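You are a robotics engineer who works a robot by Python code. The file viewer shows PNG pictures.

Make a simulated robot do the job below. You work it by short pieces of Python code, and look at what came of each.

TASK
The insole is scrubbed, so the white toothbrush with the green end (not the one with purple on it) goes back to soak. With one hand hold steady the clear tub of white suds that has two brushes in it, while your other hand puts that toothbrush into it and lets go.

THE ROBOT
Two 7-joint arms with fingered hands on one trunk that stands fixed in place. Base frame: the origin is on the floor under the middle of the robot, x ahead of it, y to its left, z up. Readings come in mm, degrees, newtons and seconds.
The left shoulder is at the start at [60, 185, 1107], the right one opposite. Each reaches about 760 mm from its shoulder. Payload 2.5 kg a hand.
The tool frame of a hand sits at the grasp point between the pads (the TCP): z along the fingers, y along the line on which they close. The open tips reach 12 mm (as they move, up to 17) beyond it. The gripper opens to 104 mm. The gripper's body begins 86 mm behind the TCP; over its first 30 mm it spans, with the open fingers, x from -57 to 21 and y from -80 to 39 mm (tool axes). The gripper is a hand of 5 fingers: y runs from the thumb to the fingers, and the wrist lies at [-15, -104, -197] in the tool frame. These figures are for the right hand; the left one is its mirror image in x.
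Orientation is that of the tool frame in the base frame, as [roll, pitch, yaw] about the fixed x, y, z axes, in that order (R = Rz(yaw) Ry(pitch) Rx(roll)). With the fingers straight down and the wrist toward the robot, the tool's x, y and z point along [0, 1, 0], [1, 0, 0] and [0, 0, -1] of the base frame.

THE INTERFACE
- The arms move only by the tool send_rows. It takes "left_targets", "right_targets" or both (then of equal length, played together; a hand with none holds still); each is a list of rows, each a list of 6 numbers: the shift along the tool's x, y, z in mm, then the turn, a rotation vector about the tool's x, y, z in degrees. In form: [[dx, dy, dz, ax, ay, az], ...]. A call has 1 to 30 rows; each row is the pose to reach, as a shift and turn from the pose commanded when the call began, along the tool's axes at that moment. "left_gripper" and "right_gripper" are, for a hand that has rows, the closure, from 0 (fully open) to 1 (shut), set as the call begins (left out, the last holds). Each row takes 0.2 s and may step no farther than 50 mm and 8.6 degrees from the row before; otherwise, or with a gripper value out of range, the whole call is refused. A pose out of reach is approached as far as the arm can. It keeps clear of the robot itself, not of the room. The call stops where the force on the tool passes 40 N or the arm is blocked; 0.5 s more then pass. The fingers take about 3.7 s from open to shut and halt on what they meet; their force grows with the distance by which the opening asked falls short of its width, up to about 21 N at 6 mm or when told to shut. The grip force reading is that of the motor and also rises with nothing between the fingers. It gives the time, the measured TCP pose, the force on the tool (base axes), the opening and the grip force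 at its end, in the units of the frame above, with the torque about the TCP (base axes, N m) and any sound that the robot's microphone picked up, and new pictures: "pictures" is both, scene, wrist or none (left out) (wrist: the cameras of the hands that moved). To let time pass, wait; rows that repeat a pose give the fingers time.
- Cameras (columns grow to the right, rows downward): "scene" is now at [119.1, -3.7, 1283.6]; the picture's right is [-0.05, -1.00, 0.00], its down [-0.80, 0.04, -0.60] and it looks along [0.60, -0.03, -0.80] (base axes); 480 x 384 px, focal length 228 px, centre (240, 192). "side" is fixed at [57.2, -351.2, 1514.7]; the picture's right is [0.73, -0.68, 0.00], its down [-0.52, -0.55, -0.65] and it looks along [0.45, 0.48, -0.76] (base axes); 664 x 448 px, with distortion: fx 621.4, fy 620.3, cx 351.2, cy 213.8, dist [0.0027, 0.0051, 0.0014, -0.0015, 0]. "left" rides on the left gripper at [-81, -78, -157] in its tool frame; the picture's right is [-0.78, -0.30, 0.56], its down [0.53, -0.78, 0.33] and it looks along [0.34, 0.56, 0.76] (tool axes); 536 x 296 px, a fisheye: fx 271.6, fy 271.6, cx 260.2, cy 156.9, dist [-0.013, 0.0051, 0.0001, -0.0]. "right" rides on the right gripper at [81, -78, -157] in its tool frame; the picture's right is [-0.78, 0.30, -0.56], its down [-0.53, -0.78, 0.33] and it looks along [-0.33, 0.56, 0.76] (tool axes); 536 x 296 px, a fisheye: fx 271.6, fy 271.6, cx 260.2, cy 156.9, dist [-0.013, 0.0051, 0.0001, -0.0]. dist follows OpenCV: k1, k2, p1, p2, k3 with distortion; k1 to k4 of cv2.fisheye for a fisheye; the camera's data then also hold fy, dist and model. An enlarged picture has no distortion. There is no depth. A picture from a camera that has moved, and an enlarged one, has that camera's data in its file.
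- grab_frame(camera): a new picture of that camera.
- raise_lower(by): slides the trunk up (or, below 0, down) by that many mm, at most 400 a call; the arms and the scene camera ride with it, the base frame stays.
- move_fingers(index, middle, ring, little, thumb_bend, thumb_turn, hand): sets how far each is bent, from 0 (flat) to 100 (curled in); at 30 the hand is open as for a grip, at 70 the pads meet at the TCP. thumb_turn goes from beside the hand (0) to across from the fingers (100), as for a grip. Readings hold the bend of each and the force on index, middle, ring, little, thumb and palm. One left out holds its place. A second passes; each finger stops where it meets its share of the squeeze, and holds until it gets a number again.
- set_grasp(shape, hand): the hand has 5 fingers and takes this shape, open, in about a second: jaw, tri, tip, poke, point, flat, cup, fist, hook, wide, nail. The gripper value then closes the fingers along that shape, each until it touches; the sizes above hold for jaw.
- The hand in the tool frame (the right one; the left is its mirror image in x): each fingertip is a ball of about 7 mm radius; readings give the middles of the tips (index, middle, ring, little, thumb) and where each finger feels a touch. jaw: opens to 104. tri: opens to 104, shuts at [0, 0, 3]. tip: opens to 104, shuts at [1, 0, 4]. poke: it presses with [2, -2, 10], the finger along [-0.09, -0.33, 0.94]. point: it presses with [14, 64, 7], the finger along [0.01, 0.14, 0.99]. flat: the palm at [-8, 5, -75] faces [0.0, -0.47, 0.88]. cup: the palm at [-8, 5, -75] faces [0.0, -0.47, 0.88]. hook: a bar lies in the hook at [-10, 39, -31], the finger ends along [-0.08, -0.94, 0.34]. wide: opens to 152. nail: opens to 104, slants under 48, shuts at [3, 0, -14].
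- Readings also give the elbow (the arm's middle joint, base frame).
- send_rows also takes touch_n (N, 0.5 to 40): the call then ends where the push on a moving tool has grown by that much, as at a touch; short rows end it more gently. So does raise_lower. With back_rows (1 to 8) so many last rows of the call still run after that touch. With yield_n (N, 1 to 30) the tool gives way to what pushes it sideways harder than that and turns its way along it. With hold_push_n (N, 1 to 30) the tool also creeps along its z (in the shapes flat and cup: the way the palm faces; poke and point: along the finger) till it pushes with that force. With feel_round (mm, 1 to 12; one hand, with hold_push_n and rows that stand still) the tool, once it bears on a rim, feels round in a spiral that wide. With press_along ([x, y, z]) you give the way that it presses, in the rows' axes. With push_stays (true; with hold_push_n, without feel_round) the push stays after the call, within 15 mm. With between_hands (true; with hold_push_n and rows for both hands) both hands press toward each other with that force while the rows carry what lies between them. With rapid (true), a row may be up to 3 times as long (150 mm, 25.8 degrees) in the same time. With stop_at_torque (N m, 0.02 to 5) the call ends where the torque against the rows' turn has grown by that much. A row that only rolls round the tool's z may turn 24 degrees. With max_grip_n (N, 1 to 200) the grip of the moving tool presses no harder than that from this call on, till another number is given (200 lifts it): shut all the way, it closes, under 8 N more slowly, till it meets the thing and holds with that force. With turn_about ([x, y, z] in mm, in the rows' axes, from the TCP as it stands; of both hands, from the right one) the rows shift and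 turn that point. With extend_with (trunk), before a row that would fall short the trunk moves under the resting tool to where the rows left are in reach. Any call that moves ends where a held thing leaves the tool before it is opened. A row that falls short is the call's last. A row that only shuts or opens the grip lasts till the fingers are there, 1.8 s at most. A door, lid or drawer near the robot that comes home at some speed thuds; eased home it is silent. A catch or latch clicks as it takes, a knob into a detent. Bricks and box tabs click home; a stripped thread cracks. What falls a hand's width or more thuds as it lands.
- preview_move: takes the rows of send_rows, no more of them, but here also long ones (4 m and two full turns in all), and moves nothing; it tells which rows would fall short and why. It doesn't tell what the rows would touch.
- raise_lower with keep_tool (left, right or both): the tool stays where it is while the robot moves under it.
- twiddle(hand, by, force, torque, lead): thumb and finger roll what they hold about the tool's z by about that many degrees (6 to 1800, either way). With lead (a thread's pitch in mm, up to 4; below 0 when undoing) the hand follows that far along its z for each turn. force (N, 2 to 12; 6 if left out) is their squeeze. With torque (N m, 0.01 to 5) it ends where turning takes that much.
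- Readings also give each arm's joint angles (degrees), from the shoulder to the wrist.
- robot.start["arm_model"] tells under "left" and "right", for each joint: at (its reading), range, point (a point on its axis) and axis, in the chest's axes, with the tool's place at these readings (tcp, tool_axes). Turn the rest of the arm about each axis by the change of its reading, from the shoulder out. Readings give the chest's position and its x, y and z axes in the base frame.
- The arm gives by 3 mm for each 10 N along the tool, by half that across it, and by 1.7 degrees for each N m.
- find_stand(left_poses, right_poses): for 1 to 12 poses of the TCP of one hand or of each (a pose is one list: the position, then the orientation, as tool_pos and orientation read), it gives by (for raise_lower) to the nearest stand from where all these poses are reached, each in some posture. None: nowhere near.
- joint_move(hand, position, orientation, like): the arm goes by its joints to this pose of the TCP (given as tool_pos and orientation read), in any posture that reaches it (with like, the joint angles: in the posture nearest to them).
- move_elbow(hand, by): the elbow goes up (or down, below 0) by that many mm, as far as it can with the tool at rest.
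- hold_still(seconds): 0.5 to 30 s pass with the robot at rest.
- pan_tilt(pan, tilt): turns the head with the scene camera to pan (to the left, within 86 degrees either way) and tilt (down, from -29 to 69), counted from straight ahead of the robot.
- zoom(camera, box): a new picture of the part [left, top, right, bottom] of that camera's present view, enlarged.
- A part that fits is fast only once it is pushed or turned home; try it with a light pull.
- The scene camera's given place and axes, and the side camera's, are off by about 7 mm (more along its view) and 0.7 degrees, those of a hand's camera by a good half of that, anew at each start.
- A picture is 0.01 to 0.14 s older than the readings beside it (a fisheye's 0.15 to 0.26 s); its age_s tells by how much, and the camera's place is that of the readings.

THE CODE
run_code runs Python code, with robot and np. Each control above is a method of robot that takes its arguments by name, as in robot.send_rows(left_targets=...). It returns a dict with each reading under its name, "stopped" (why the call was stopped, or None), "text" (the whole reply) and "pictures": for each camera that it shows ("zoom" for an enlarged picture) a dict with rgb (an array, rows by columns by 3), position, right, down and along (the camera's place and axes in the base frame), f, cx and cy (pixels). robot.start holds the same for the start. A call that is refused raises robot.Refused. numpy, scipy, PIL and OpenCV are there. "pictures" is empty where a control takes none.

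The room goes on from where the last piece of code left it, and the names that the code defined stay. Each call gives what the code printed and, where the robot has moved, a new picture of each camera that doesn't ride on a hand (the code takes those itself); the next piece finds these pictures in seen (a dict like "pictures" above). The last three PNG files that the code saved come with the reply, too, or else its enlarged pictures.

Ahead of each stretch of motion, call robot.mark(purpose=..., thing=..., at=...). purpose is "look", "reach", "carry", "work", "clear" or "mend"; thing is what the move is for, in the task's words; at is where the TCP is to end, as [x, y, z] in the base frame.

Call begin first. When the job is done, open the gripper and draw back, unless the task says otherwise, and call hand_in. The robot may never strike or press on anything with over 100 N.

Request:
begin()

```text
The code runs in /workdir/runs/start0.
time_s: 0.0
left_tool_pos: [451.5, 131.9, 1021.2]
left_orientation: [180.0, 0.0, 90.0]
left_wrist_force: [0.4, -0.3, -0.1]
left_torque: [-0.02, 0.0, 0.0]
left_width: 103.8
left_grip_force: 0.1
left_shape: jaw
left_bend: [30.0, 30.0, 30.0, 30.0, 30.0, 97.0]
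left_finger forces: [0.1, 0.0, 0.0, 0.0, 0.0, 0.0]
left_fingertips: [[-5.9, 57.3, 3.3], [11.0, 58.6, 3.3], [27.2, 60.4, 0.1], [43.4, 57.5, -19.0], [0.1, -58.7, 2.4]]
left_joint angles: [77.6, 40.9, -49.0, 117.3, 59.3, -108.0, 58.1]
left_elbow: [275.0, 350.9, 1074.2]
right_tool_pos: [470.1, -247.9, 983.6]
right_orientation: [-180.0, 0.0, 90.1]
right_wrist_force: [1.1, 0.2, 0.1]
right_torque: [-0.01, -0.01, 0.01]
right_width: 103.7
right_grip_force: 0.0
right_shape: jaw
right_bend: [30.0, 30.0, 30.0, 30.0, 30.0, 97.0]
right_finger forces: [0.0, 0.1, 0.0, 0.0, 0.0, 0.0]
right_fingertips: [[6.7, 57.9, 3.5], [-10.7, 58.8, 3.5], [-28.1, 58.7, -0.5], [-42.6, 57.3, -18.9], [-0.4, -58.8, 1.8]]
right_joint angles: [67.1, 62.9, -45.6, 113.6, -116.1, 88.6, -139.1]
right_elbow: [190.3, -417.4, 1069.3]
trunk travel left (down, up): [-502.0, 438.0]
chest position: [-0.4, -0.2, 1105.9]
chest axes: [[1.0, -0.0002, 0.0], [0.0002, 1.0, 0.0], [0.0, 0.0, 1.0]]
head pan, tilt: [-2.7, 52.9]
at 0 s; pictures: scene, side
```

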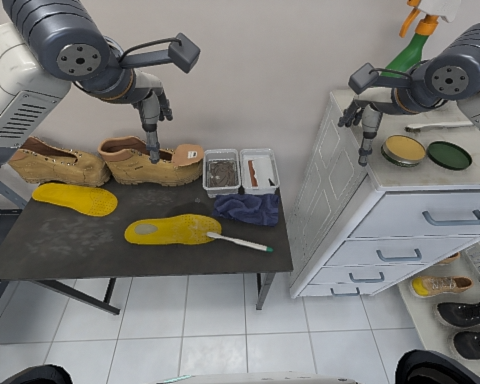

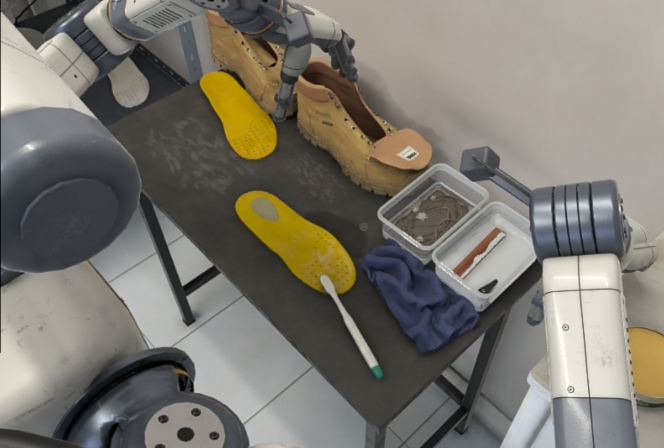

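```python
from PIL import Image
print(robot.start.keys())
print(robot.start['arm_model'])
for k,v in robot.start['pictures'].items():
    print(k,{a:b for a,b in v.items() if a!='rgb'})
def save(p,n):
    Image.fromarray(np.asarray(p['rgb']).astype('uint8')).save(n)
z1=robot.zoom(camera='scene',box=[180,130,300,270])['pictures']['zoom']
z2=robot.zoom(camera='side',box=[360,150,560,330])['pictures']['zoom']
z3=robot.zoom(camera='side',box=[280,240,480,420])['pictures']['zoom']
for i,z in enumerate([z1,z2,z3]):
    save(z,f'z{i+1}.png'); print(z['rgb'].shape,{a:b for a,b in z.items() if a!='rgb'})
```

```text
dict_keys(['stopped', 'text', 'time_s', 'left_tool_pos', 'left_orientation', 'left_wrist_force', 'left_torque', 'left_width', 'left_grip_force', 'left_shape', 'left_bend', 'left_finger forces', 'left_fingertips', 'left_joint angles', 'left_elbow', 'right_tool_pos', 'right_orientation', 'right_wrist_force', 'right_torque', 'right_width', 'right_grip_force', 'right_shape', 'right_bend', 'right_finger forces', 'right_fingertips', 'right_joint angles', 'right_elbow', 'trunk travel left (down, up)', 'chest position', 'chest axes', 'head pan, tilt', 'pictures', 'arm_model'])
{'left': {'at': [77.55, 40.88, -48.96, 117.27, 59.25, -108.03, 58.12], 'range': [[-66.0, 170.0], [-23.0, 147.0], [-147.0, 147.0], [2.0, 144.0], [-164.0, 164.0], [-115.0, 115.0], [-172.0, 172.0]], 'point': [[60.0, 126.2, 0.0], [60.0, 185.0, 0.0], [119.8, 238.0, -13.2], [271.8, 350.3, -33.3], [308.6, 289.6, 14.5], [346.8, 146.9, 111.7], [379.9, 146.9, 67.7]], 'axis': [[0.0, -1.0, 0.0], [0.2155, 0.0, 0.9765], [-0.7384, -0.6544, 0.163], [0.257, -0.4964, -0.8292], [-0.2159, 0.8068, -0.5499], [-0.6782, -0.5291, -0.51], [-0.6012, 0.0003, 0.7991]], 'slides': [False, False, False, False, False, False, False], 'tcp':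 [451.1, 131.8, -85.6], 'tool_axes': [[-0.0008, 1.0, -0.0009], [1.0, 0.0008, -0.0008], [-0.0008, -0.0009, -1.0]]}, 'right': {'at': [67.14, 62.93, -45.58, 113.59, -116.1, 88.61, -139.1], 'range': [[-66.0, 170.0], [-23.0, 147.0], [-147.0, 147.0], [2.0, 144.0], [-164.0, 164.0], [-115.0, 115.0], [-172.0, 172.0]], 'point': [[60.0, -126.2, 0.0], [60.0, -185.0, 0.0], [94.0, -257.1, -14.3], [190.4, -418.9, -39.8], [256.4, -378.2, -3.6], [365.7, -262.5, 73.4], [398.8, -262.5, 29.4]], 'axis': [[0.0, -1.0, 0.0], [-0.3884, 0.0, -0.9215], [0.4193, -0.8905, -0.1767], [-0.2969, -0.3185, 0.9002], [0.6184, 0.6543, 0.4354], [-0.5228, 0.7561, -0.3936], [0.6016, 0.0001, -0.7988]], 'slides': [False, False, False, False, False, False, False], 'tcp': [470.1, -247.5, -123.9], 'tool_axes': [[0.0002, 1.0, 0.0003], [1.0, -0.0002, -0.0003], [-0.0003, 0.0003, -1.0]]}}
scene {'position': array([ 119.1,   -3.7, 1283.6]), 'right': array([-0.0466, -0.9989,  0.    ]), 'down': array([-0.7964,  0.0371, -0.6037]), 'along': array([ 0.603 , -0.0281, -0.7972]), 'f': 227.9, 'cx': 240.0, 'cy': 192.0, 'age_s': 0.035}
right {'position': array([ 390.9, -165.5, 1141.6]), 'right': array([ 0.2956, -0.7772,  0.5556]), 'down': array([-0.7773, -0.5337, -0.3331]), 'along': array([ 0.5553, -0.3334, -0.7618]), 'f': 271.6, 'cx': 260.2, 'cy': 156.9, 'fy': 271.6, 'dist': array([-0.013 ,  0.0051,  0.0001, -0.    ]), 'model': 'fisheye', 'age_s': 0.228}
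left {'position': array([ 374.1,   48.9, 1179.3]), 'right': array([-0.2951, -0.7769, -0.5563]), 'down': array([-0.7771,  0.5339, -0.3334]), 'along': array([ 0.556 ,  0.3339, -0.7612]), 'f': 271.6, 'cx': 260.2, 'cy': 156.9, 'fy': 271.6, 'dist': array([-0.013 ,  0.0051,  0.0001, -0.    ]), 'model': 'fisheye', 'age_s': 0.24}
side {'position': array([  57.2, -351.2, 1514.7]), 'right': array([ 0.7316, -0.6818,  0.    ]), 'down': array([-0.5163, -0.5541, -0.653 ]), 'along': array([ 0.4452,  0.4777, -0.7574]), 'f': 621.4, 'cx': 351.2, 'cy': 213.8, 'fy': 620.3, 'dist': array([ 0.0027,  0.0051,  0.0014, -0.0015,  0.    ]), 'model': 'radial', 'age_s': 0.024}
(384, 480, 3) {'position': array([ 119.1,   -3.7, 1283.6]), 'right': array([-0.0466, -0.9989,  0.    ]), 'down': array([-0.7964,  0.0371, -0.6037]), 'along': array([ 0.603 , -0.0281, -0.7972]), 'f': 625.2, 'cx': 240.0, 'cy': 170.1, 'age_s': 0.035}
(447, 664, 3) {'position': array([  57.2, -351.2, 1514.7]), 'right': array([ 0.7316, -0.6818,  0.    ]), 'down': array([-0.5163, -0.5541, -0.653 ]), 'along': array([ 0.4452,  0.4777, -0.7574]), 'f': 1539.1, 'cx': 62.1, 'cy': 158.6, 'age_s': 0.024}
(447, 664, 3) {'position': array([  57.2, -351.2, 1514.7]), 'right': array([ 0.7316, -0.6818,  0.    ]), 'down': array([-0.5163, -0.5541, -0.653 ]), 'along': array([ 0.4452,  0.4777, -0.7574]), 'f': 1542.7, 'cx': 260.2, 'cy': -65.1, 'age_s': 0.024}
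at 0 s; pictures: z1.png, z2.png, z3.png
```

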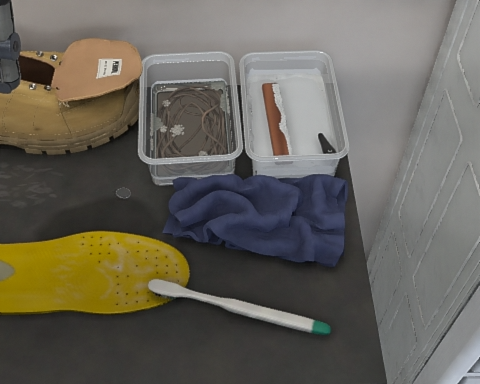

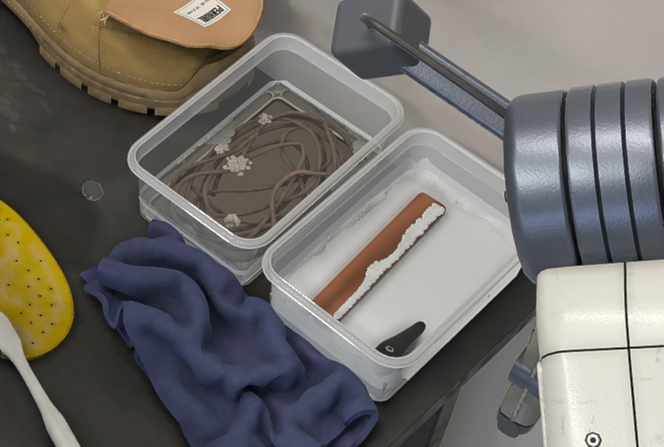

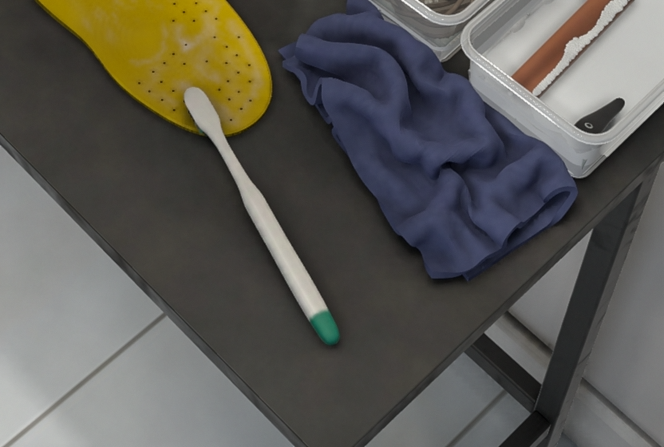

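```python
L0=robot.grab_frame(camera='left')['pictures']['left']
R0=robot.grab_frame(camera='right')['pictures']['right']
def saveup(p,n,s=2):
    im=Image.fromarray(np.asarray(p['rgb']).astype('uint8')); im.resize((im.width*s,im.height*s),Image.BICUBIC).save(n)
saveup(L0,'L.png');saveup(R0,'R.png')
z4=robot.zoom(camera='scene',box=[330,60,480,200])['pictures']['zoom']
saveup(z4,'z4.png')
```

```text
at 0 s; pictures: L.png, R.png, z4.png
```

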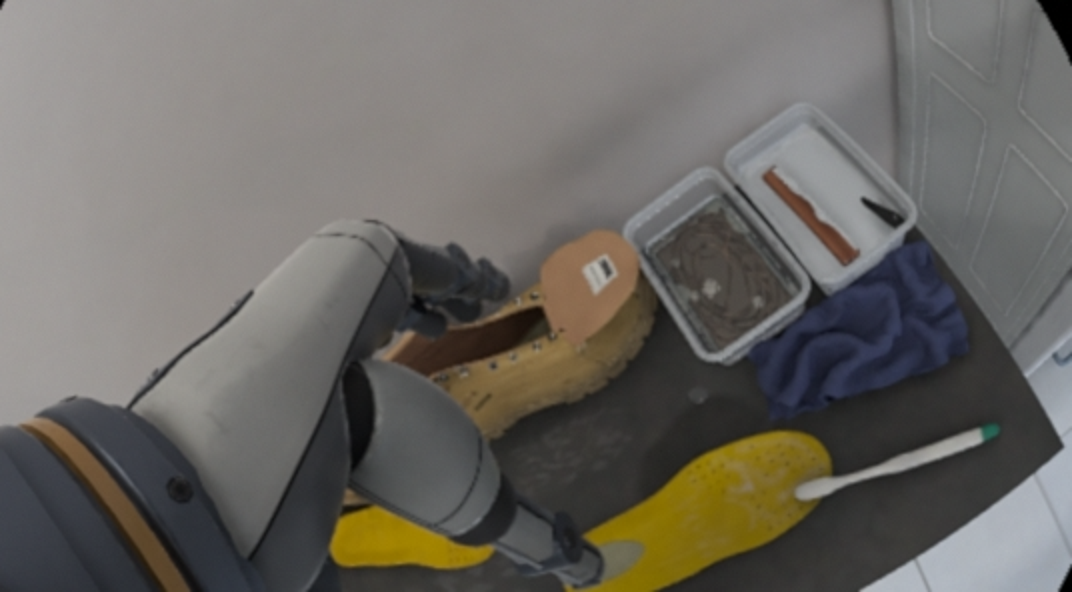

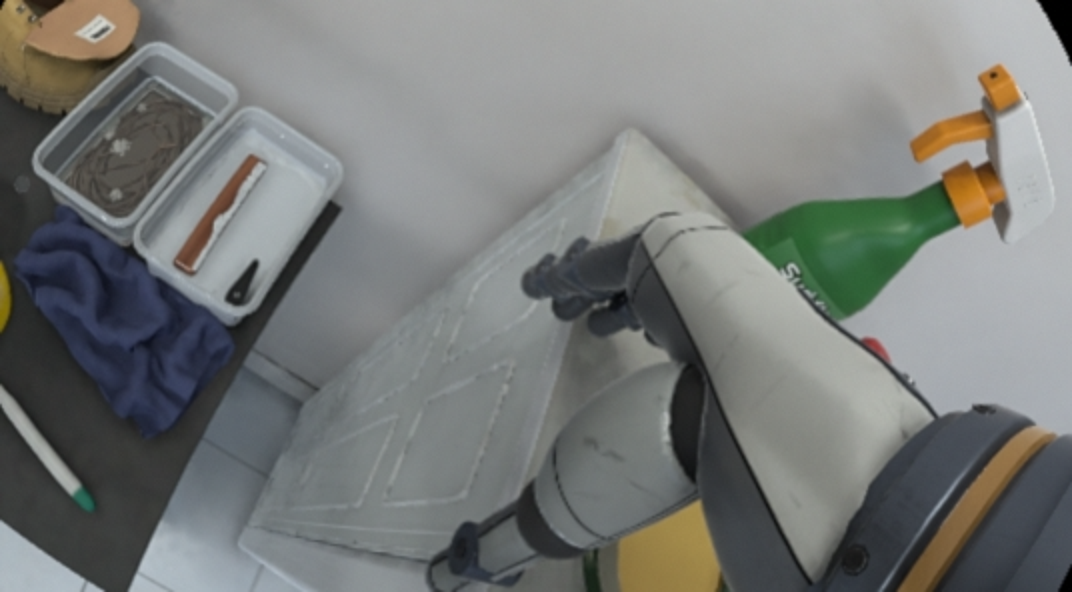

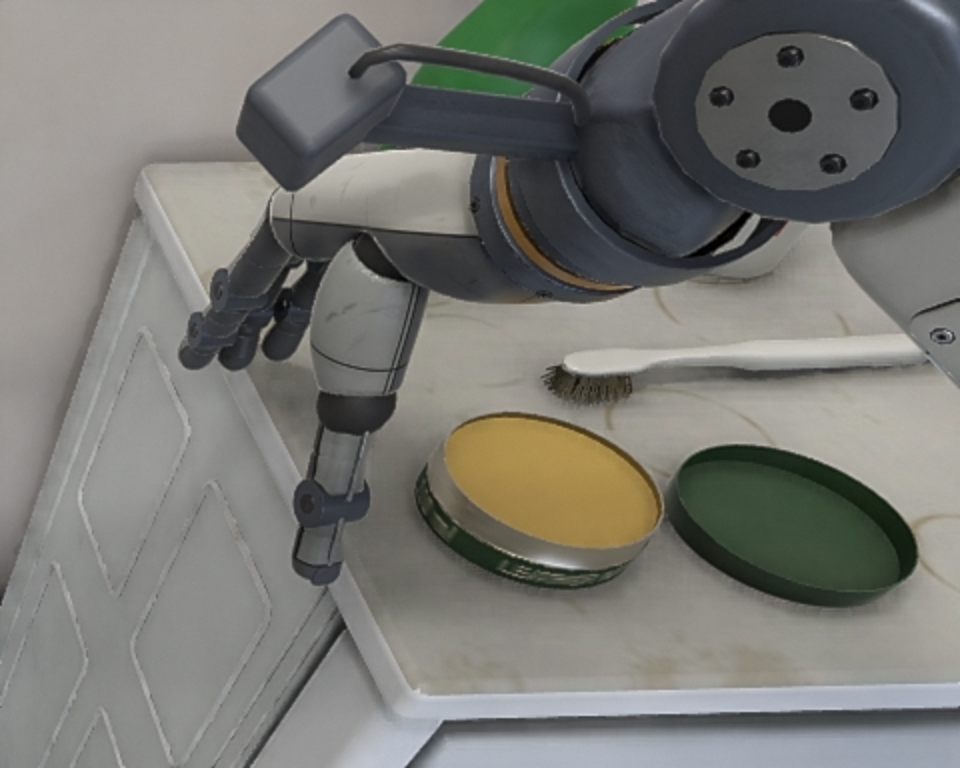

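```python
import cv2
from scipy.spatial.transform import Rotation as Rot
def ray(c,u,v):
    f=c['f'];fy=c.get('fy',f)
    K=np.array([[f,0,c['cx']],[0,fy,c['cy']],[0,0,1.]])
    p=np.array([[[u,v]]],float)
    if c.get('model')=='fisheye': x,y=cv2.fisheye.undistortPoints(p,K,np.array(c['dist'],float))[0,0]
    elif c.get('model')=='radial': x,y=cv2.undistortPoints(p,K,np.array(c['dist'],float))[0,0]
    else: x,y=(u-c['cx'])/f,(v-c['cy'])/fy
    d=x*np.array(c['right'])+y*np.array(c['down'])+np.array(c['along'])
    return np.array(c['position'],float),d/np.linalg.norm(d)
def proj(c,P):
    P=np.atleast_2d(P).astype(float)-c['position']
    Q=np.stack([P@c['right'],P@c['down'],P@c['along']],1)
    f=c['f'];fy=c.get('fy',f)
    K=np.array([[f,0,c['cx']],[0,fy,c['cy']],[0,0,1.]])
    if c.get('model')=='fisheye': return cv2.fisheye.projectPoints(Q[:,None],np.zeros(3),np.zeros(3),K,np.array(c['dist'],float))[0][:,0]
    d=np.array(c['dist'],float) if c.get('model')=='radial' else np.zeros(5)
    return cv2.projectPoints(Q,np.zeros(3),np.zeros(3),K,d)[0][:,0]
def tri(*obs):
    A=np.zeros((3,3));b=np.zeros(3);rs=[]
    for c,u,v in obs:
        o,d=ray(c,u,v);M=np.eye(3)-np.outer(d,d);A+=M;b+=M@o;rs.append((o,M))
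    P=np.linalg.solve(A,b)
    return P.round(1),[round(float(np.linalg.norm(M@(P-o))),1) for o,M in rs]
def onz(c,u,v,z):
    o,d=ray(c,u,v);return (o+d*(z-o[2])/d[2]).round(1)
S0=robot.start['pictures']['scene'];D0=robot.start['pictures']['side']
print('green tip',tri((z1,331,329),(z3,334,344),(L0,1000/2,430/2),(R0,91/2,510/2)))
print('green/white',tri((z1,313,326),(z3,319,316),(L0,982/2,434/2),(R0,79/2,492/2)))
print('head tip',tri((z1,149,286),(z3,191,89),(L0,796/2,493/2)))
print('table corner',tri((S0,292,269),(D0,378,425),(L0,1062/2,447/2)))
print('drop',tri((z1,123,193),(z2,92,190),(L0,698/2,395/2),(R0,22/2,184/2)))
print('black tip',tri((z1,320,134),(z2,422,324),(L0,863/2,199/2),(R0,256/2,260/2)))
print('brown far',tri((z1,263,84),(z2,421,193),(L0,763/2,177/2),(R0,251/2,155/2)))
print('dresser far corner',tri((z4,145/2,168/2),(R0,630/2,128/2)))
zs=robot.zoom(camera='scene',box=[222,140,297,200])['pictures']['zoom']
zl=robot.zoom(camera='left',box=[320,40,510,160])['pictures']['zoom']
zr=robot.zoom(camera='right',box=[30,40,230,170])['pictures']['zoom']
saveup(zs,'zs.png');saveup(zl,'zl.png');saveup(zr,'zr.png')
for z in (zs,zl,zr): print(z['rgb'].shape,{a:b for a,b in z.items() if a!='rgb'})
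```

```text
green tip (array([352.7, -97.1, 718. ]), [4.2, 1.9, 6.2, 4.2])
green/white (array([358.4, -81.1, 716.8]), [3.7, 3.4, 6.5, 4.2])
head tip (array([403.9,  78. , 727.6]), [5.9, 4.2, 4.0])
table corner (array([ 307.5, -140.4,  706.7]), [4.2, 3.9, 4.0])
drop (array([522.2, 113.6, 718.7]), [6.7, 3.4, 6.5, 2.5])
black tip (array([ 585. , -110.4,  734.8]), [7.7, 2.8, 6.1, 2.0])
brown far (array([661.1, -48.3, 742. ]), [8.8, 3.4, 6.9, 1.9])
dresser far corner (array([ 649.5, -254.3,  988.1]), [2.9, 2.9])
(384, 480, 3) {'position': array([ 119.1,   -3.7, 1283.6]), 'right': array([-0.0466, -0.9989,  0.    ]), 'down': array([-0.7964,  0.0371, -0.6037]), 'along': array([ 0.603 , -0.0281, -0.7972]), 'f': 1458.9, 'cx': 115.2, 'cy': 332.8, 'age_s': 0.035}
(536, 536, 3) {'position': array([ 374.1,   48.9, 1179.3]), 'right': array([-0.2951, -0.7769, -0.5563]), 'down': array([-0.7771,  0.5339, -0.3334]), 'along': array([ 0.556 ,  0.3339, -0.7612]), 'f': 424.7, 'cx': -95.4, 'cy': 412.0, 'age_s': 0.24}
(536, 536, 3) {'position': array([ 390.9, -165.5, 1141.6]), 'right': array([ 0.2956, -0.7772,  0.5556]), 'down': array([-0.7773, -0.5337, -0.3331]), 'along': array([ 0.5553, -0.3334, -0.7618]), 'f': 463.7, 'cx': 587.5, 'cy': 402.0, 'age_s': 0.228}
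at 0 s; pictures: zs.png, zl.png, zr.png
```

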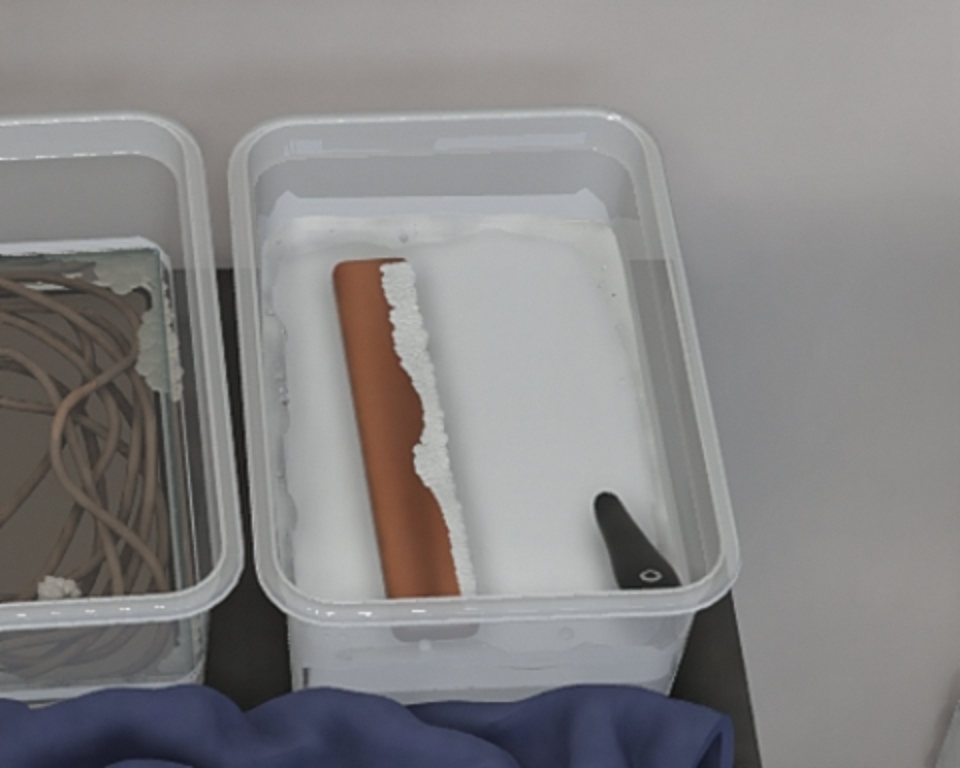

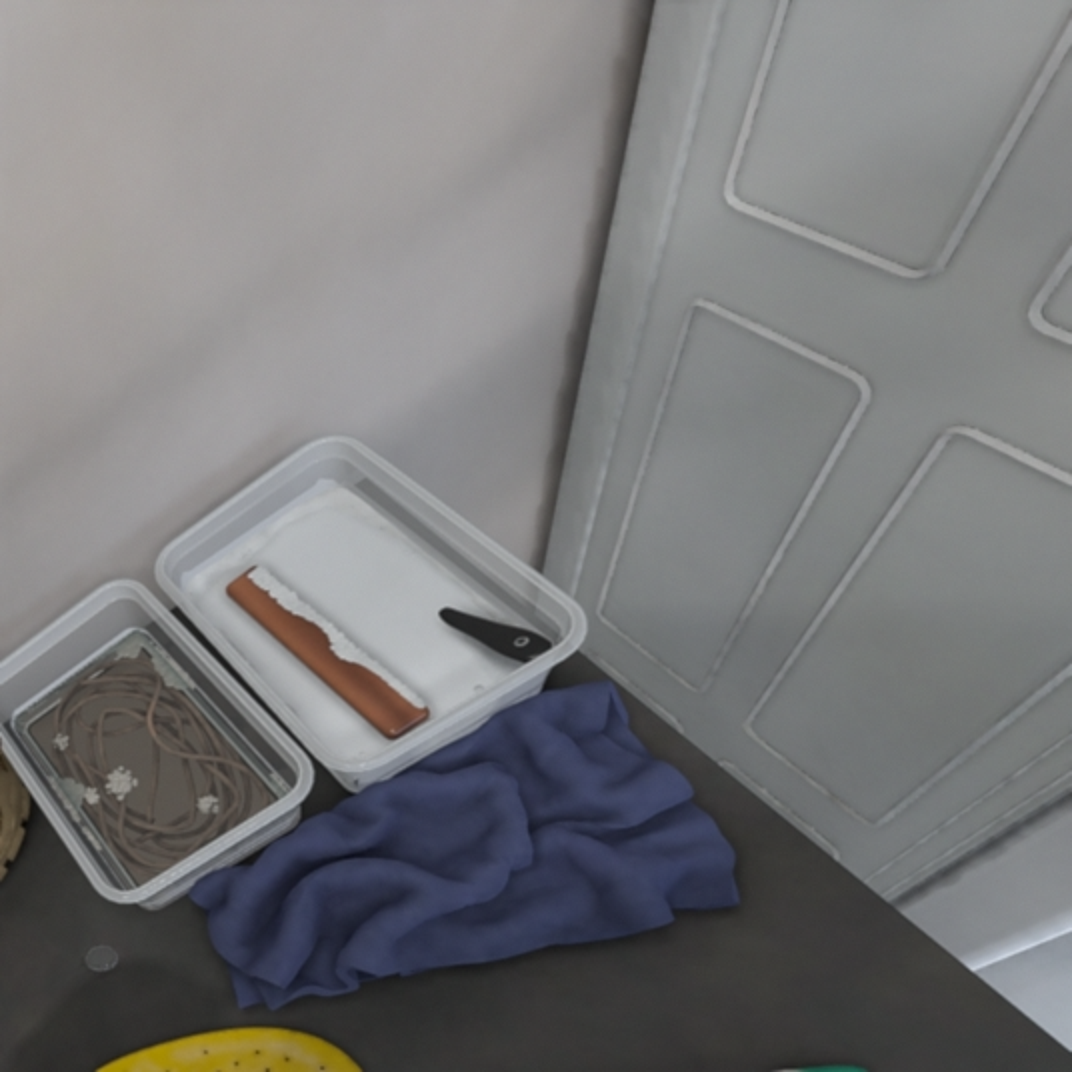

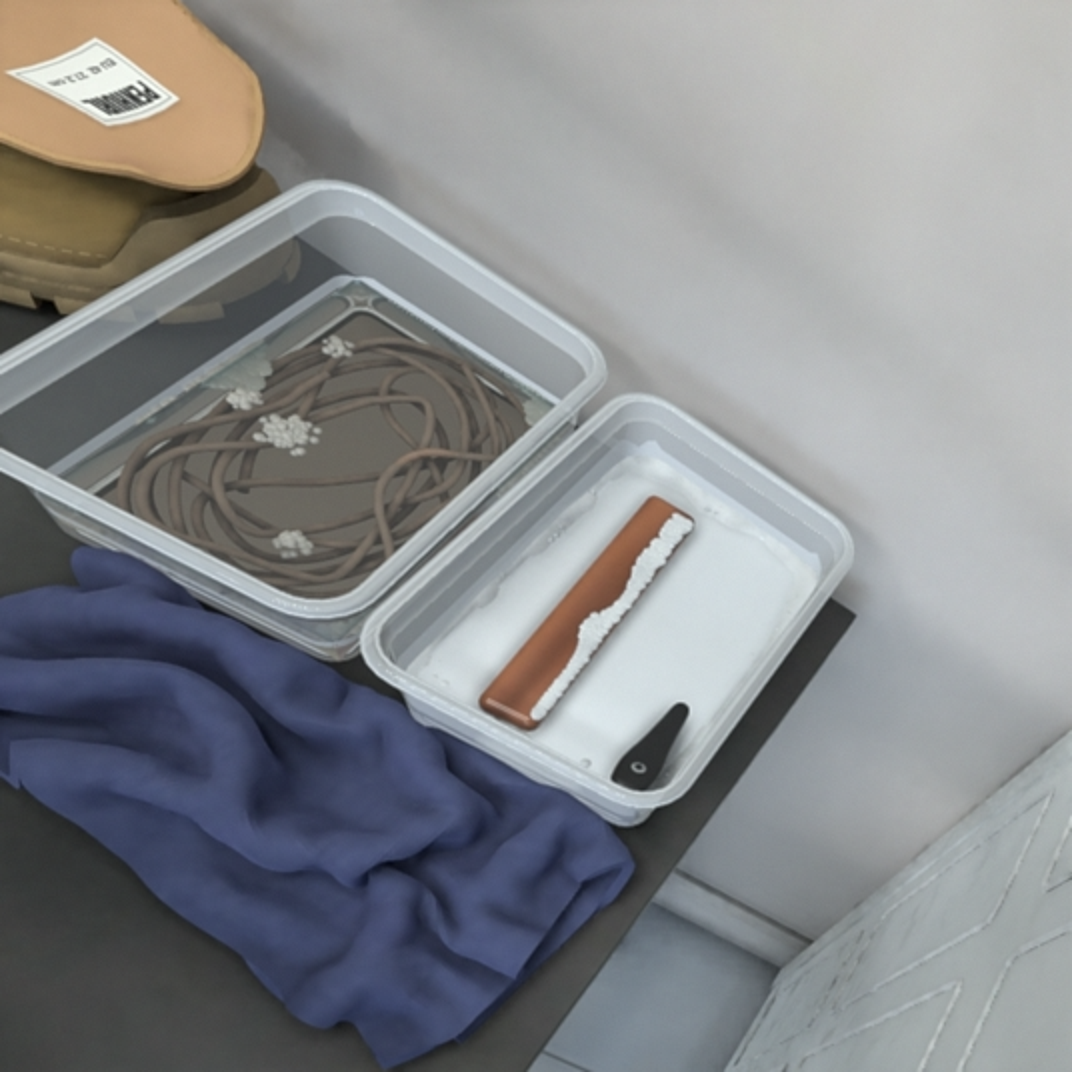

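```python
zs2=robot.zoom(camera='scene',box=[195,210,300,280])['pictures']['zoom']
zl2=robot.zoom(camera='left',box=[370,170,536,270])['pictures']['zoom']
zr2=robot.zoom(camera='right',box=[0,170,110,296])['pictures']['zoom']
saveup(zs2,'zs.png');saveup(zl2,'zl.png');saveup(zr2,'zr.png')
for z in (zs2,zl2,zr2): print(z['rgb'].shape,{a:b for a,b in z.items() if a in('f','cx','cy')})
```

```text
(384, 480, 3) {'f': 1042.0, 'cx': 205.7, 'cy': -50.3}
(536, 536, 3) {'f': 378.0, 'cx': -162.3, 'cy': 115.0}
(536, 536, 3) {'f': 491.3, 'cx': 840.7, 'cy': 29.7}
at 0 s; pictures: zs.png, zl.png, zr.png
```

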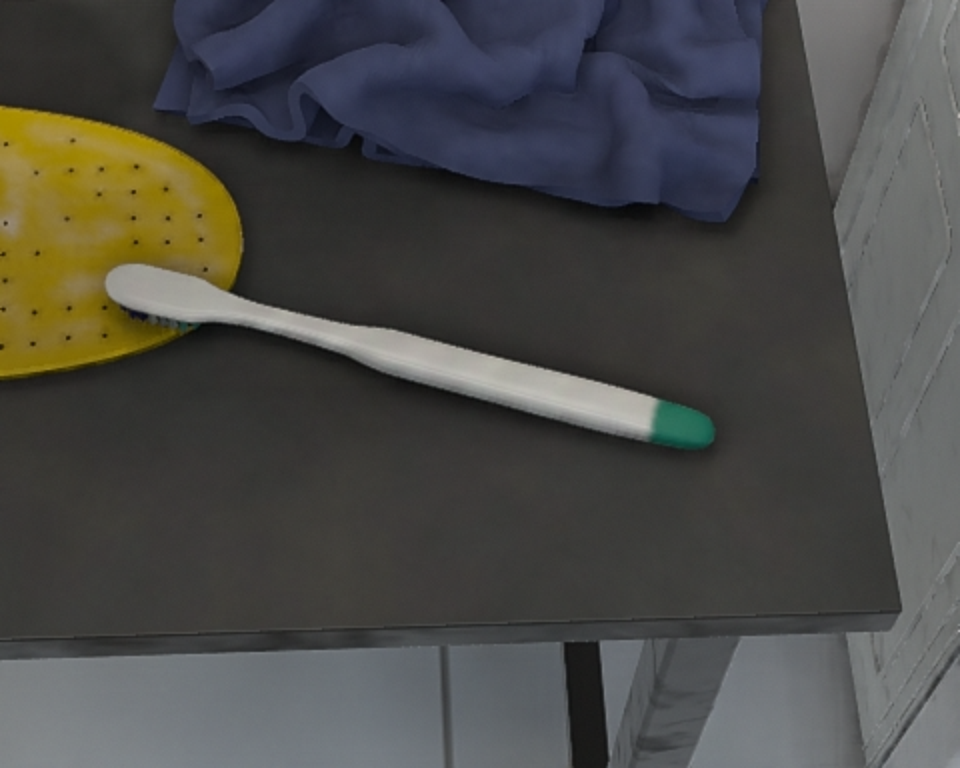

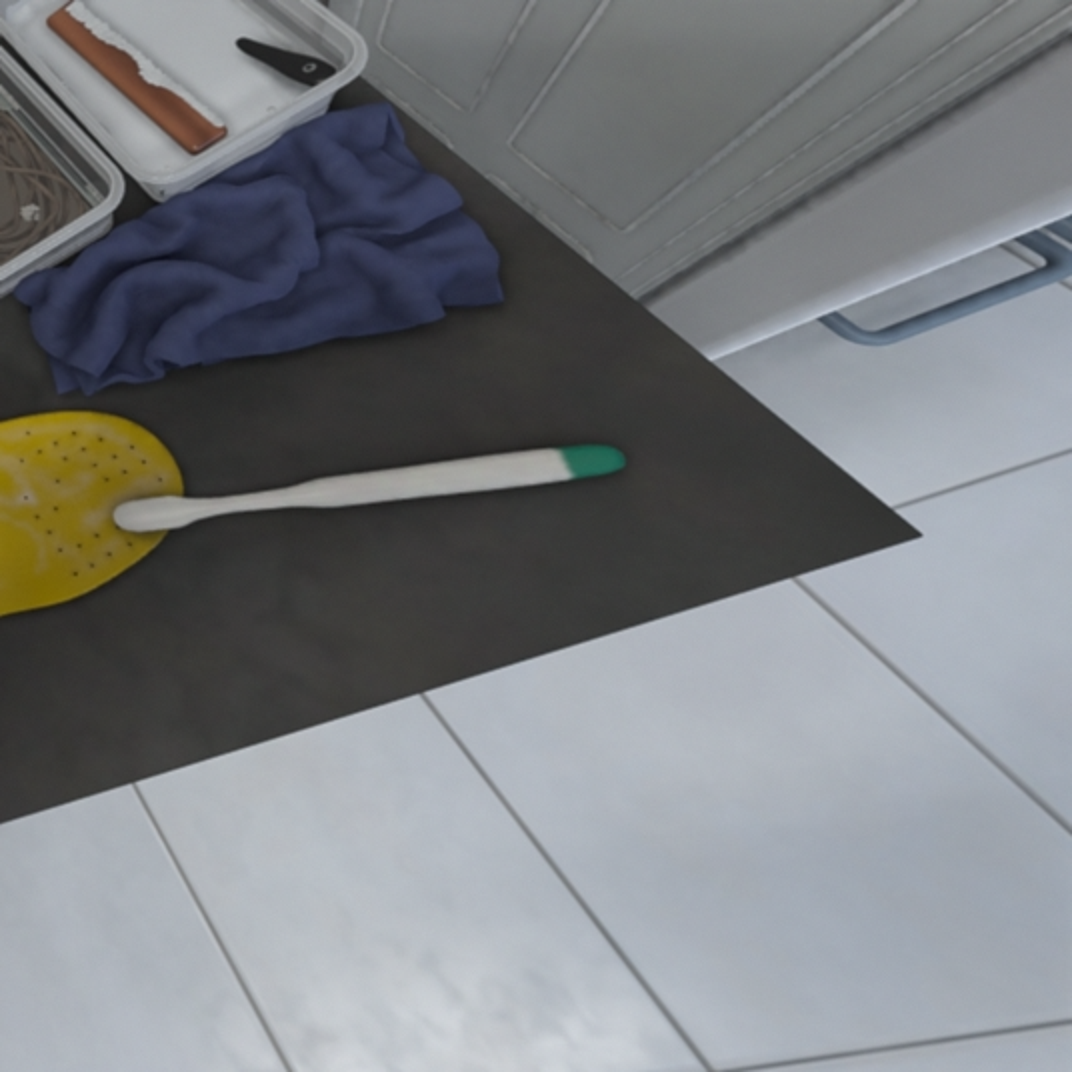

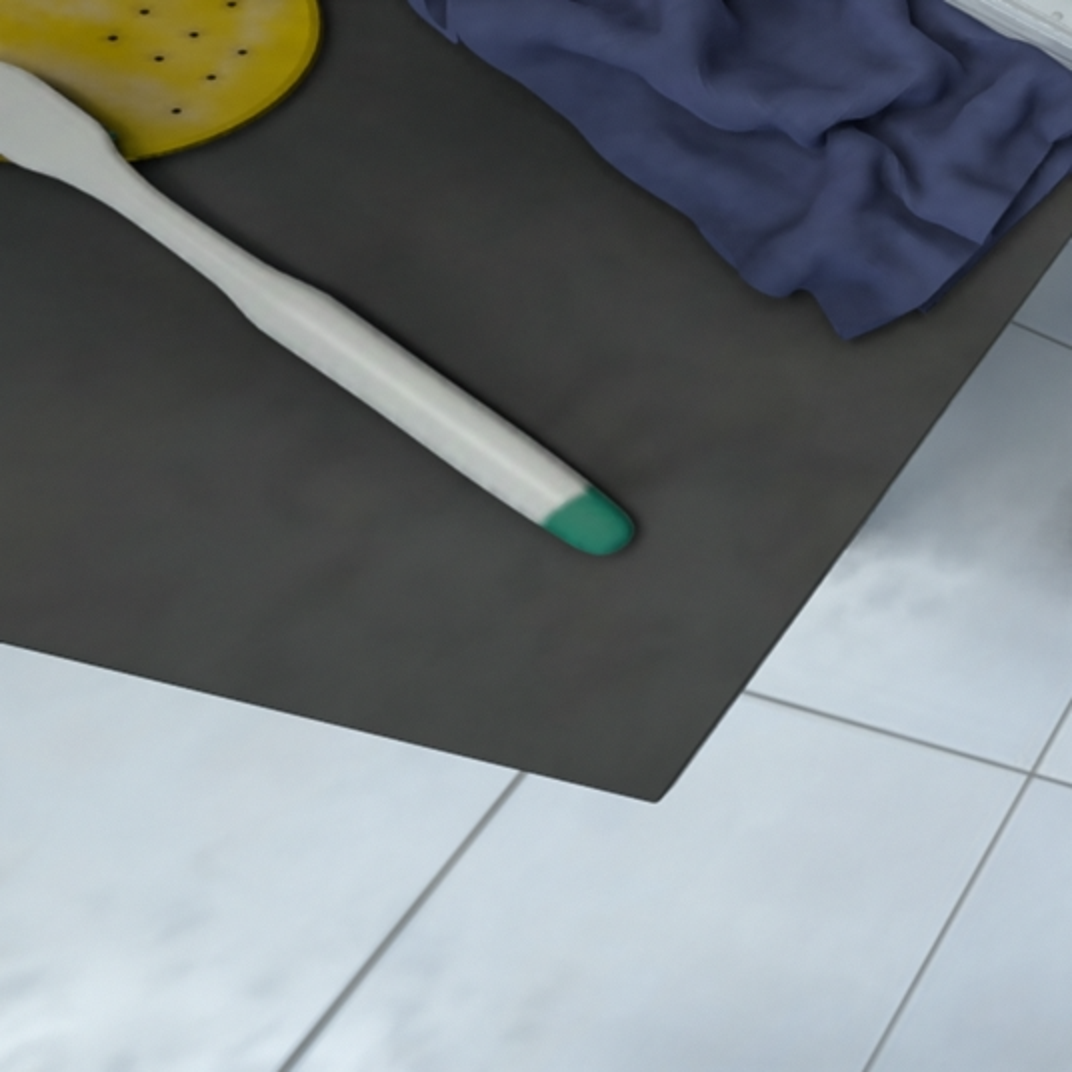

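```python
zd2=robot.zoom(camera='side',box=[300,255,450,440])['pictures']['zoom']
zd3=robot.zoom(camera='side',box=[240,10,440,180])['pictures']['zoom']
zs3=robot.zoom(camera='scene',box=[120,90,220,180])['pictures']['zoom']
saveup(zd2,'a.png');saveup(zd3,'b.png');saveup(zs3,'c.png')
def pose(r,h): return np.array(r[h+'_tool_pos'],float),Rot.from_euler('xyz',r[h+'_orientation'],degrees=True).as_matrix()
for h in('left','right'):
    p,R=pose(robot.start,h);T=p+np.array(robot.start[h+'_fingertips'])@R.T
    print(h,T.round(1))
    if h=='left':print(proj(zd3,T)*2,proj(zs3,T)*2)
    else: print(proj(z4,T)*2)
```

```text
left [[ 508.8  126.  1017.9]
 [ 510.1  142.9 1017.9]
 [ 511.9  159.1 1021.1]
 [ 509.   175.3 1040.2]
 [ 392.8  132.  1018.8]]
[[742.15783234 370.9227849 ]
 [699.65810017 338.22436572]
 [661.20221098 296.0685176 ]
 [607.81577188 208.42732192]
 [360.32569016 566.22997333]] [[429.01246584 233.31612807]
 [355.15125372 231.96898216]
 [280.3507229  217.01359791]
 [173.99449178 150.62501512]
 [302.58760946 593.08400419]]
right [[ 528.  -241.1  980.1]
 [ 528.9 -258.5  980.1]
 [ 528.8 -275.9  984.1]
 [ 527.5 -290.4 1002.5]
 [ 411.3 -248.4  981.8]]
[[194.0914191  342.34061595]
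 [236.60924434 339.65503096]
 [283.9532932  329.90470143]
 [342.18893928 289.88946761]
 [324.62521381 548.32656104]]
at 0 s; pictures: a.png, b.png, c.png
```

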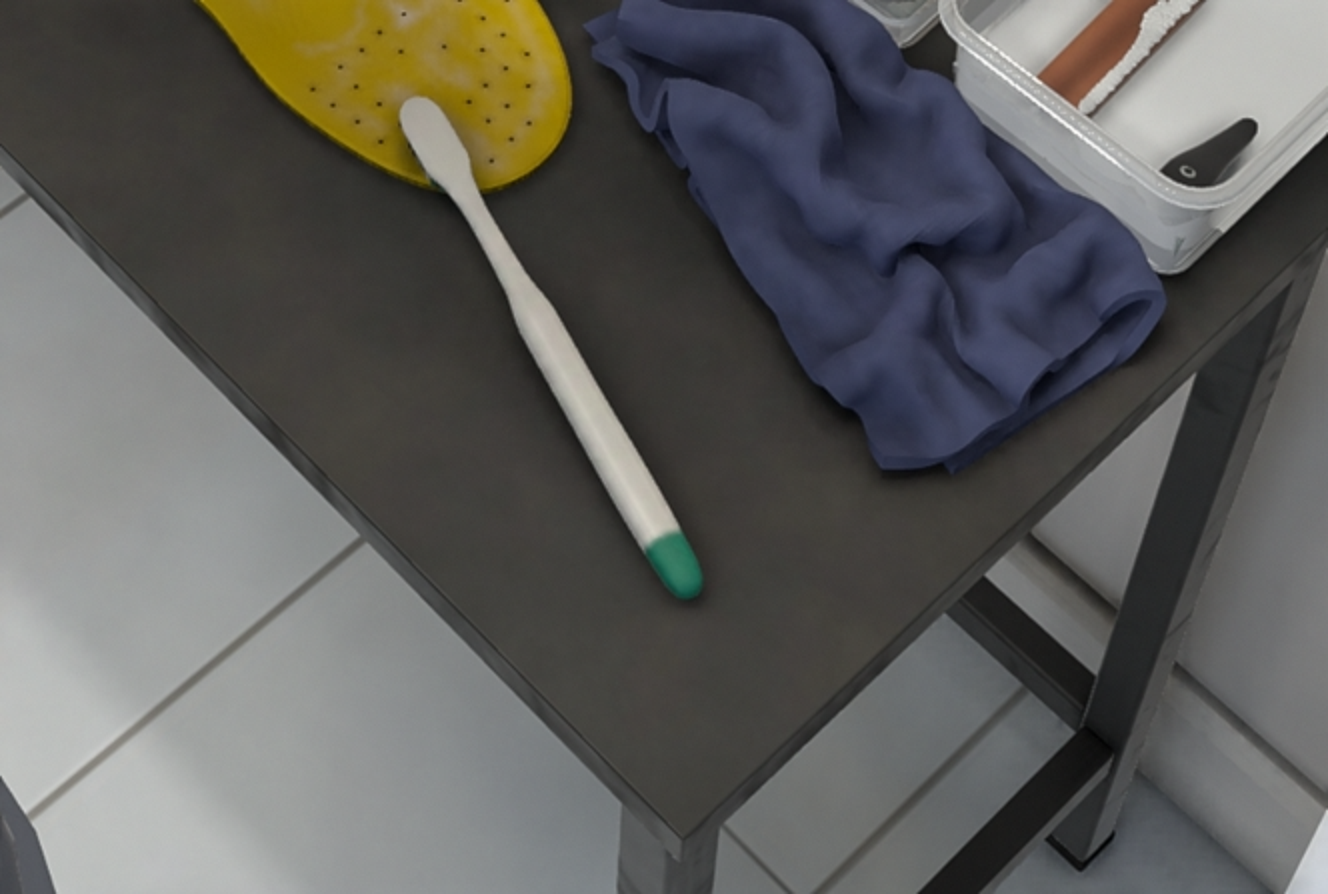

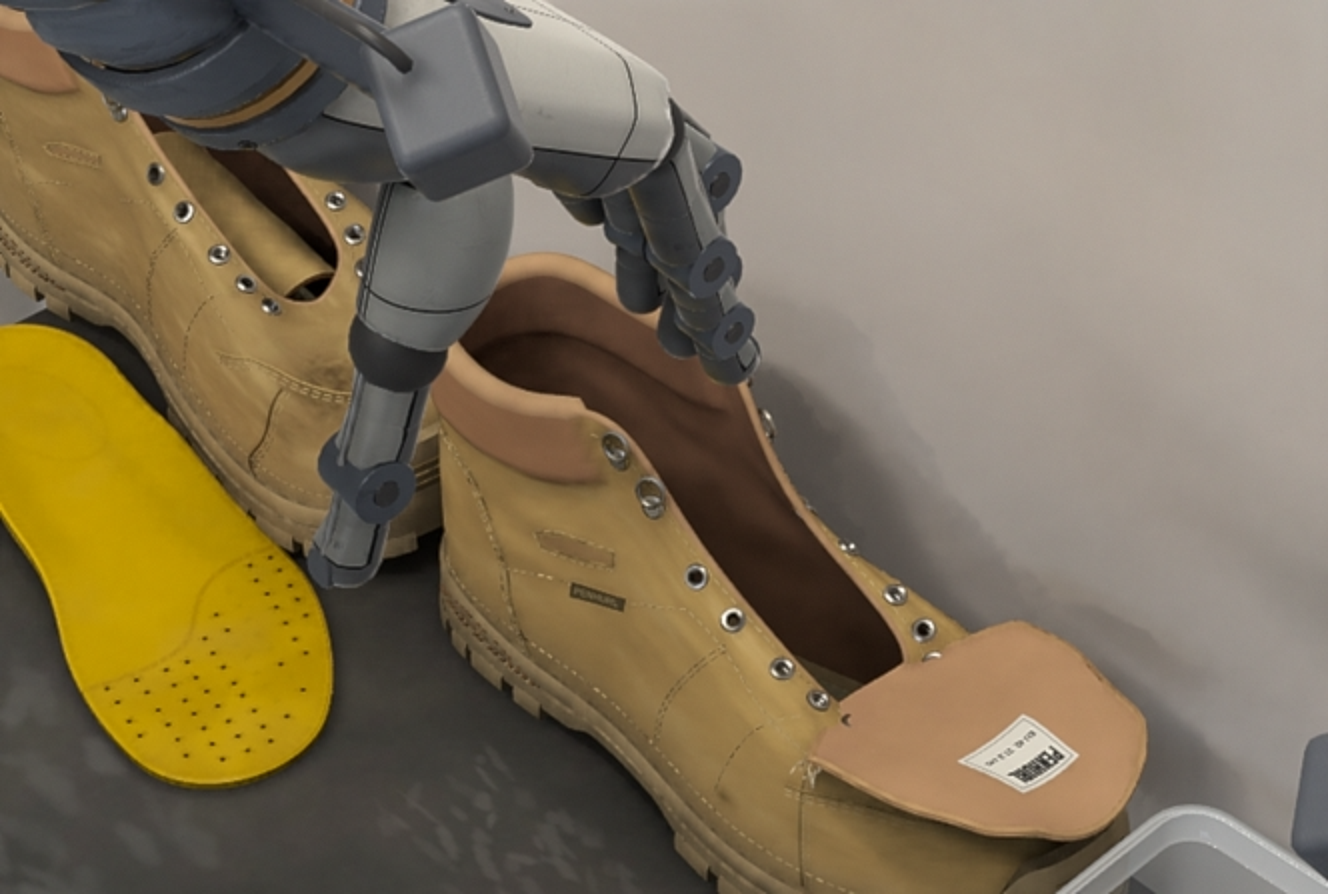

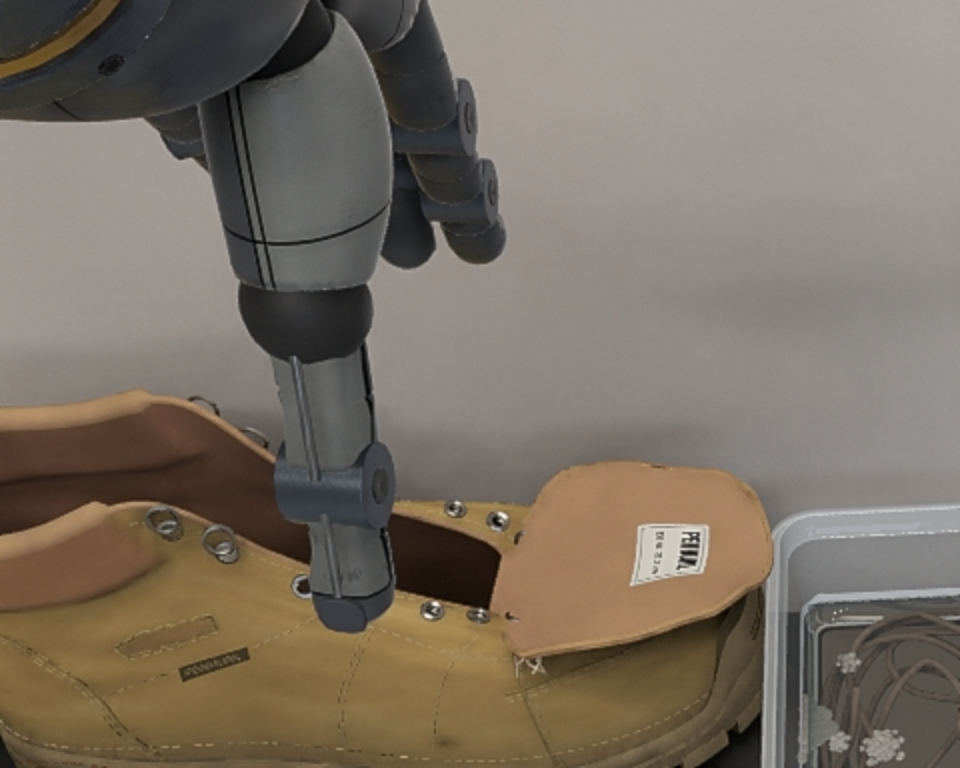

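```python
from scipy.optimize import least_squares
h=lambda c,n,u,v:(c,n,u/2,v/2)
pts={
'tabNear':[h(zs2,'s',901,609),h(zl2,'l',922,535),h(zr2,'r',657,801),h(zd2,'d',683,839)],
'tabFar':[h(zr,'r',855,616),(D0,'d',541,262)][:1],
'rivet':[h(zs,'s',651,575),h(zl,'l',521,641),h(zr,'r',638,767),h(zd2,'d',1188,171)],
'blacktip':[h(zs,'s',605,497),h(zl,'l',443,613),h(zr,'r',681,707),h(zd2,'d',1251,124)],
'drop':[(z1,'s',123.5,193),h(zl,'l',101,958),(z2,'d',92.5,190),h(R0,'r',22,184)],
'hole1':[h(zs2,'s',205,269),h(zl2,'l',162,479),h(zr2,'r',176,111),h(zd2,'d',492,160)],
'hole2':[h(zs2,'s',201,239),h(zl2,'l',145,461),h(zr2,'r',211,77),h(zd2,'d',511,138)],
'hole3':[h(zs2,'s',199,215),h(zl2,'l',131,447),h(zr2,'r',242,51),h(zd2,'d',527,122)],
'cloth':[h(zs2,'s',724,221),h(zl2,'l',503,301),h(zr2,'r',848,339),h(zd2,'d',883,469)],
'lab1':[h(zs3,'s',631,586),h(zr,'r',7,72),h(zd3,'d',959,761)],
'lab2':[h(zs3,'s',639,525),h(zr,'r',96,38),h(zd3,'d',1024,714)],
'lab3':[h(zs3,'s',709,525),h(zr,'r',178,98),h(zd3,'d',1078,755)],
'lab4':[h(zs3,'s',703,573),h(zr,'r',108,126),h(zd3,'d',1022,794)],
'green':[h(zs2,'s',684,425),h(zl2,'l',595,461),h(zr2,'r',592,523),h(zd2,'d',676,565)],
'head':[h(zs2,'s',108,281),h(zl2,'l',114,517),h(zd2,'d',413,100)],
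'gtip':[h(zs2,'s',714,432),h(zl2,'l',626,459),h(zr2,'r',626,544),h(zd2,'d',691,596)],
'neck':[h(zs2,'s',375,347),h(zl2,'l',318,492),h(zr2,'r',285,305),h(zd2,'d',532,310)],
'bubble':[h(zl,'l',478,688),h(zr,'r',586,762),h(zs,'s',566,634)],
'foam':[h(zs3,'s',882,746),h(zl,'l',121,782),h(zr,'r',286,432),(z2,'d',237,164)],
}
del pts['tabFar']
known=[(np.array([508.8,126,1017.9]),[h(zs3,'s',476,237),h(zd3,'d',732,359)]),
(np.array([510.1,142.9,1017.9]),[h(zs3,'s',407,241),h(zd3,'d',682,335)]),
(np.array([392.8,132,1018.8]),[h(zs3,'s',350,596),h(zd3,'d',344,556)]),
(np.array([528,-241.1,980.1]),[h(z4,'s',197,353)]),
(np.array([528.9,-258.5,980.1]),[h(z4,'s',236,354)]),
(np.array([411.3,-248.4,981.8]),[h(z4,'s',318,561)])]
names='sdlr'
def adj(c,x):
    c=dict(c);R=Rot.from_rotvec(np.radians(x[3:])).as_matrix()
    c['position']=c['position']+x[:3]
    for k in('right','down','along'):c[k]=R@c[k]
    return c
keys=list(pts)
P0=np.array([tri(*[(c,u,v) for c,n,u,v in pts[k]])[0] for k in keys])
def res(x,show=False):
    cam={n:x[6*i:6*i+6] for i,n in enumerate(names)};P=x[24:].reshape(-1,3);r=[]
    for n in names:
        s=1 if n in 'sd' else .55
        r+=list(cam[n][:3]/(5*s))+list(cam[n][3:]/(.5*s))
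    for k,p in zip(keys,P):
        e=[]
        for c,n,u,v in pts[k]:
            o,d=ray(adj(c,cam[n]),u,v);q=np.cross(d,p-o);e.append(np.linalg.norm(q).round(1))
            r+=list(q/(1.2 if k in('green','head','gtip','neck','cloth','blacktip','foam') else .5))
        if show:print(k,p.round(1),e)
    for p,ob in known:
        for c,n,u,v in ob:
            o,d=ray(adj(c,cam[n]),u,v);q=np.cross(d,p-o);r+=list(q/1.5)
            if show:print(n,np.linalg.norm(q).round(1))
    r.append((P[keys.index('tabNear')][2]-P[keys.index('drop')][2])/.7)
    return np.array(r)
sol=least_squares(res,np.r_[np.zeros(24),P0.ravel()])
res(sol.x,True);CAM={n:sol.x[6*i:6*i+6] for i,n in enumerate(names)};print({k:v.round(2) for k,v in CAM.items()})
cov=np.linalg.inv(sol.jac.T@sol.jac);print(np.sqrt(np.diag(cov))[24:].reshape(-1,3).round(1)[[0,1,12]])
```

```text
tabNear [ 302.1 -147.2  705.8] [np.float64(0.0), np.float64(0.3), np.float64(0.1), np.float64(0.2)]
rivet [ 545.8 -117.5  751.2] [np.float64(0.3), np.float64(0.3), np.float64(0.2), np.float64(0.1)]
blacktip [ 587.1 -113.2  730.7] [np.float64(0.6), np.float64(0.6), np.float64(0.5), np.float64(0.5)]
drop [527.2 116.7 706.1] [np.float64(0.3), np.float64(0.3), np.float64(0.4), np.float64(0.1)]
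hole1 [411.   49.9 712. ] [np.float64(0.5), np.float64(0.4), np.float64(0.1), np.float64(0.3)]
hole2 [421.3  51.7 712.1] [np.float64(0.3), np.float64(0.3), np.float64(0.0), np.float64(0.1)]
hole3 [430.   53.1 711.2] [np.float64(0.2), np.float64(0.2), np.float64(0.1), np.float64(0.3)]
cloth [ 421.3 -111.2  713.7] [np.float64(0.2), np.float64(0.3), np.float64(0.5), np.float64(0.3)]
lab1 [626.4 142.2 791.3] [np.float64(0.2), np.float64(0.2), np.float64(0.2)]
lab2 [656.3 142.  793. ] [np.float64(0.2), np.float64(0.1), np.float64(0.1)]
lab3 [653.4 115.6 795.1] [np.float64(0.0), np.float64(0.1), np.float64(0.1)]
lab4 [628.  115.7 794.9] [np.float64(0.2), np.float64(0.3), np.float64(0.4)]
green [355.3 -90.9 713.3] [np.float64(0.4), np.float64(0.3), np.float64(0.7), np.float64(0.3)]
head [403.1  78.7 722.2] [np.float64(0.6), np.float64(0.0), np.float64(0.6)]
gtip [ 352.8 -100.   711.1] [np.float64(0.7), np.float64(0.9), np.float64(0.9), np.float64(0.6)]
neck [380.2  -2.3 718.3] [np.float64(1.0), np.float64(0.6), np.float64(0.9), np.float64(0.2)]
bubble [544.7 -99.1 730.5] [np.float64(0.2), np.float64(0.1), np.float64(0.2)]
foam [603.1  55.3 726. ] [np.float64(0.3), np.float64(0.2), np.float64(0.1), np.float64(0.1)]
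s 1.5
d 1.3
s 1.6
d 1.8
s 1.0
d 0.8
s 1.3
s 1.8
s 1.6
{'s': array([-7.23,  0.96,  8.45, -0.08, -0.04,  0.81]), 'd': array([-1.62, -3.41,  3.59, -0.21,  0.08, -0.16]), 'l': array([-3.77, -1.2 ,  5.47, -0.18,  0.22, -0.48]), 'r': array([ 2.85, -0.58, -1.18, -0.19, -0.1 , -0.1 ])}
[[1.4 1.2 3.6]
 [2.4 0.9 3.3]
 [1.6 1.1 3.9]]
at 0 s; pictures: none, as the robot has not moved
```

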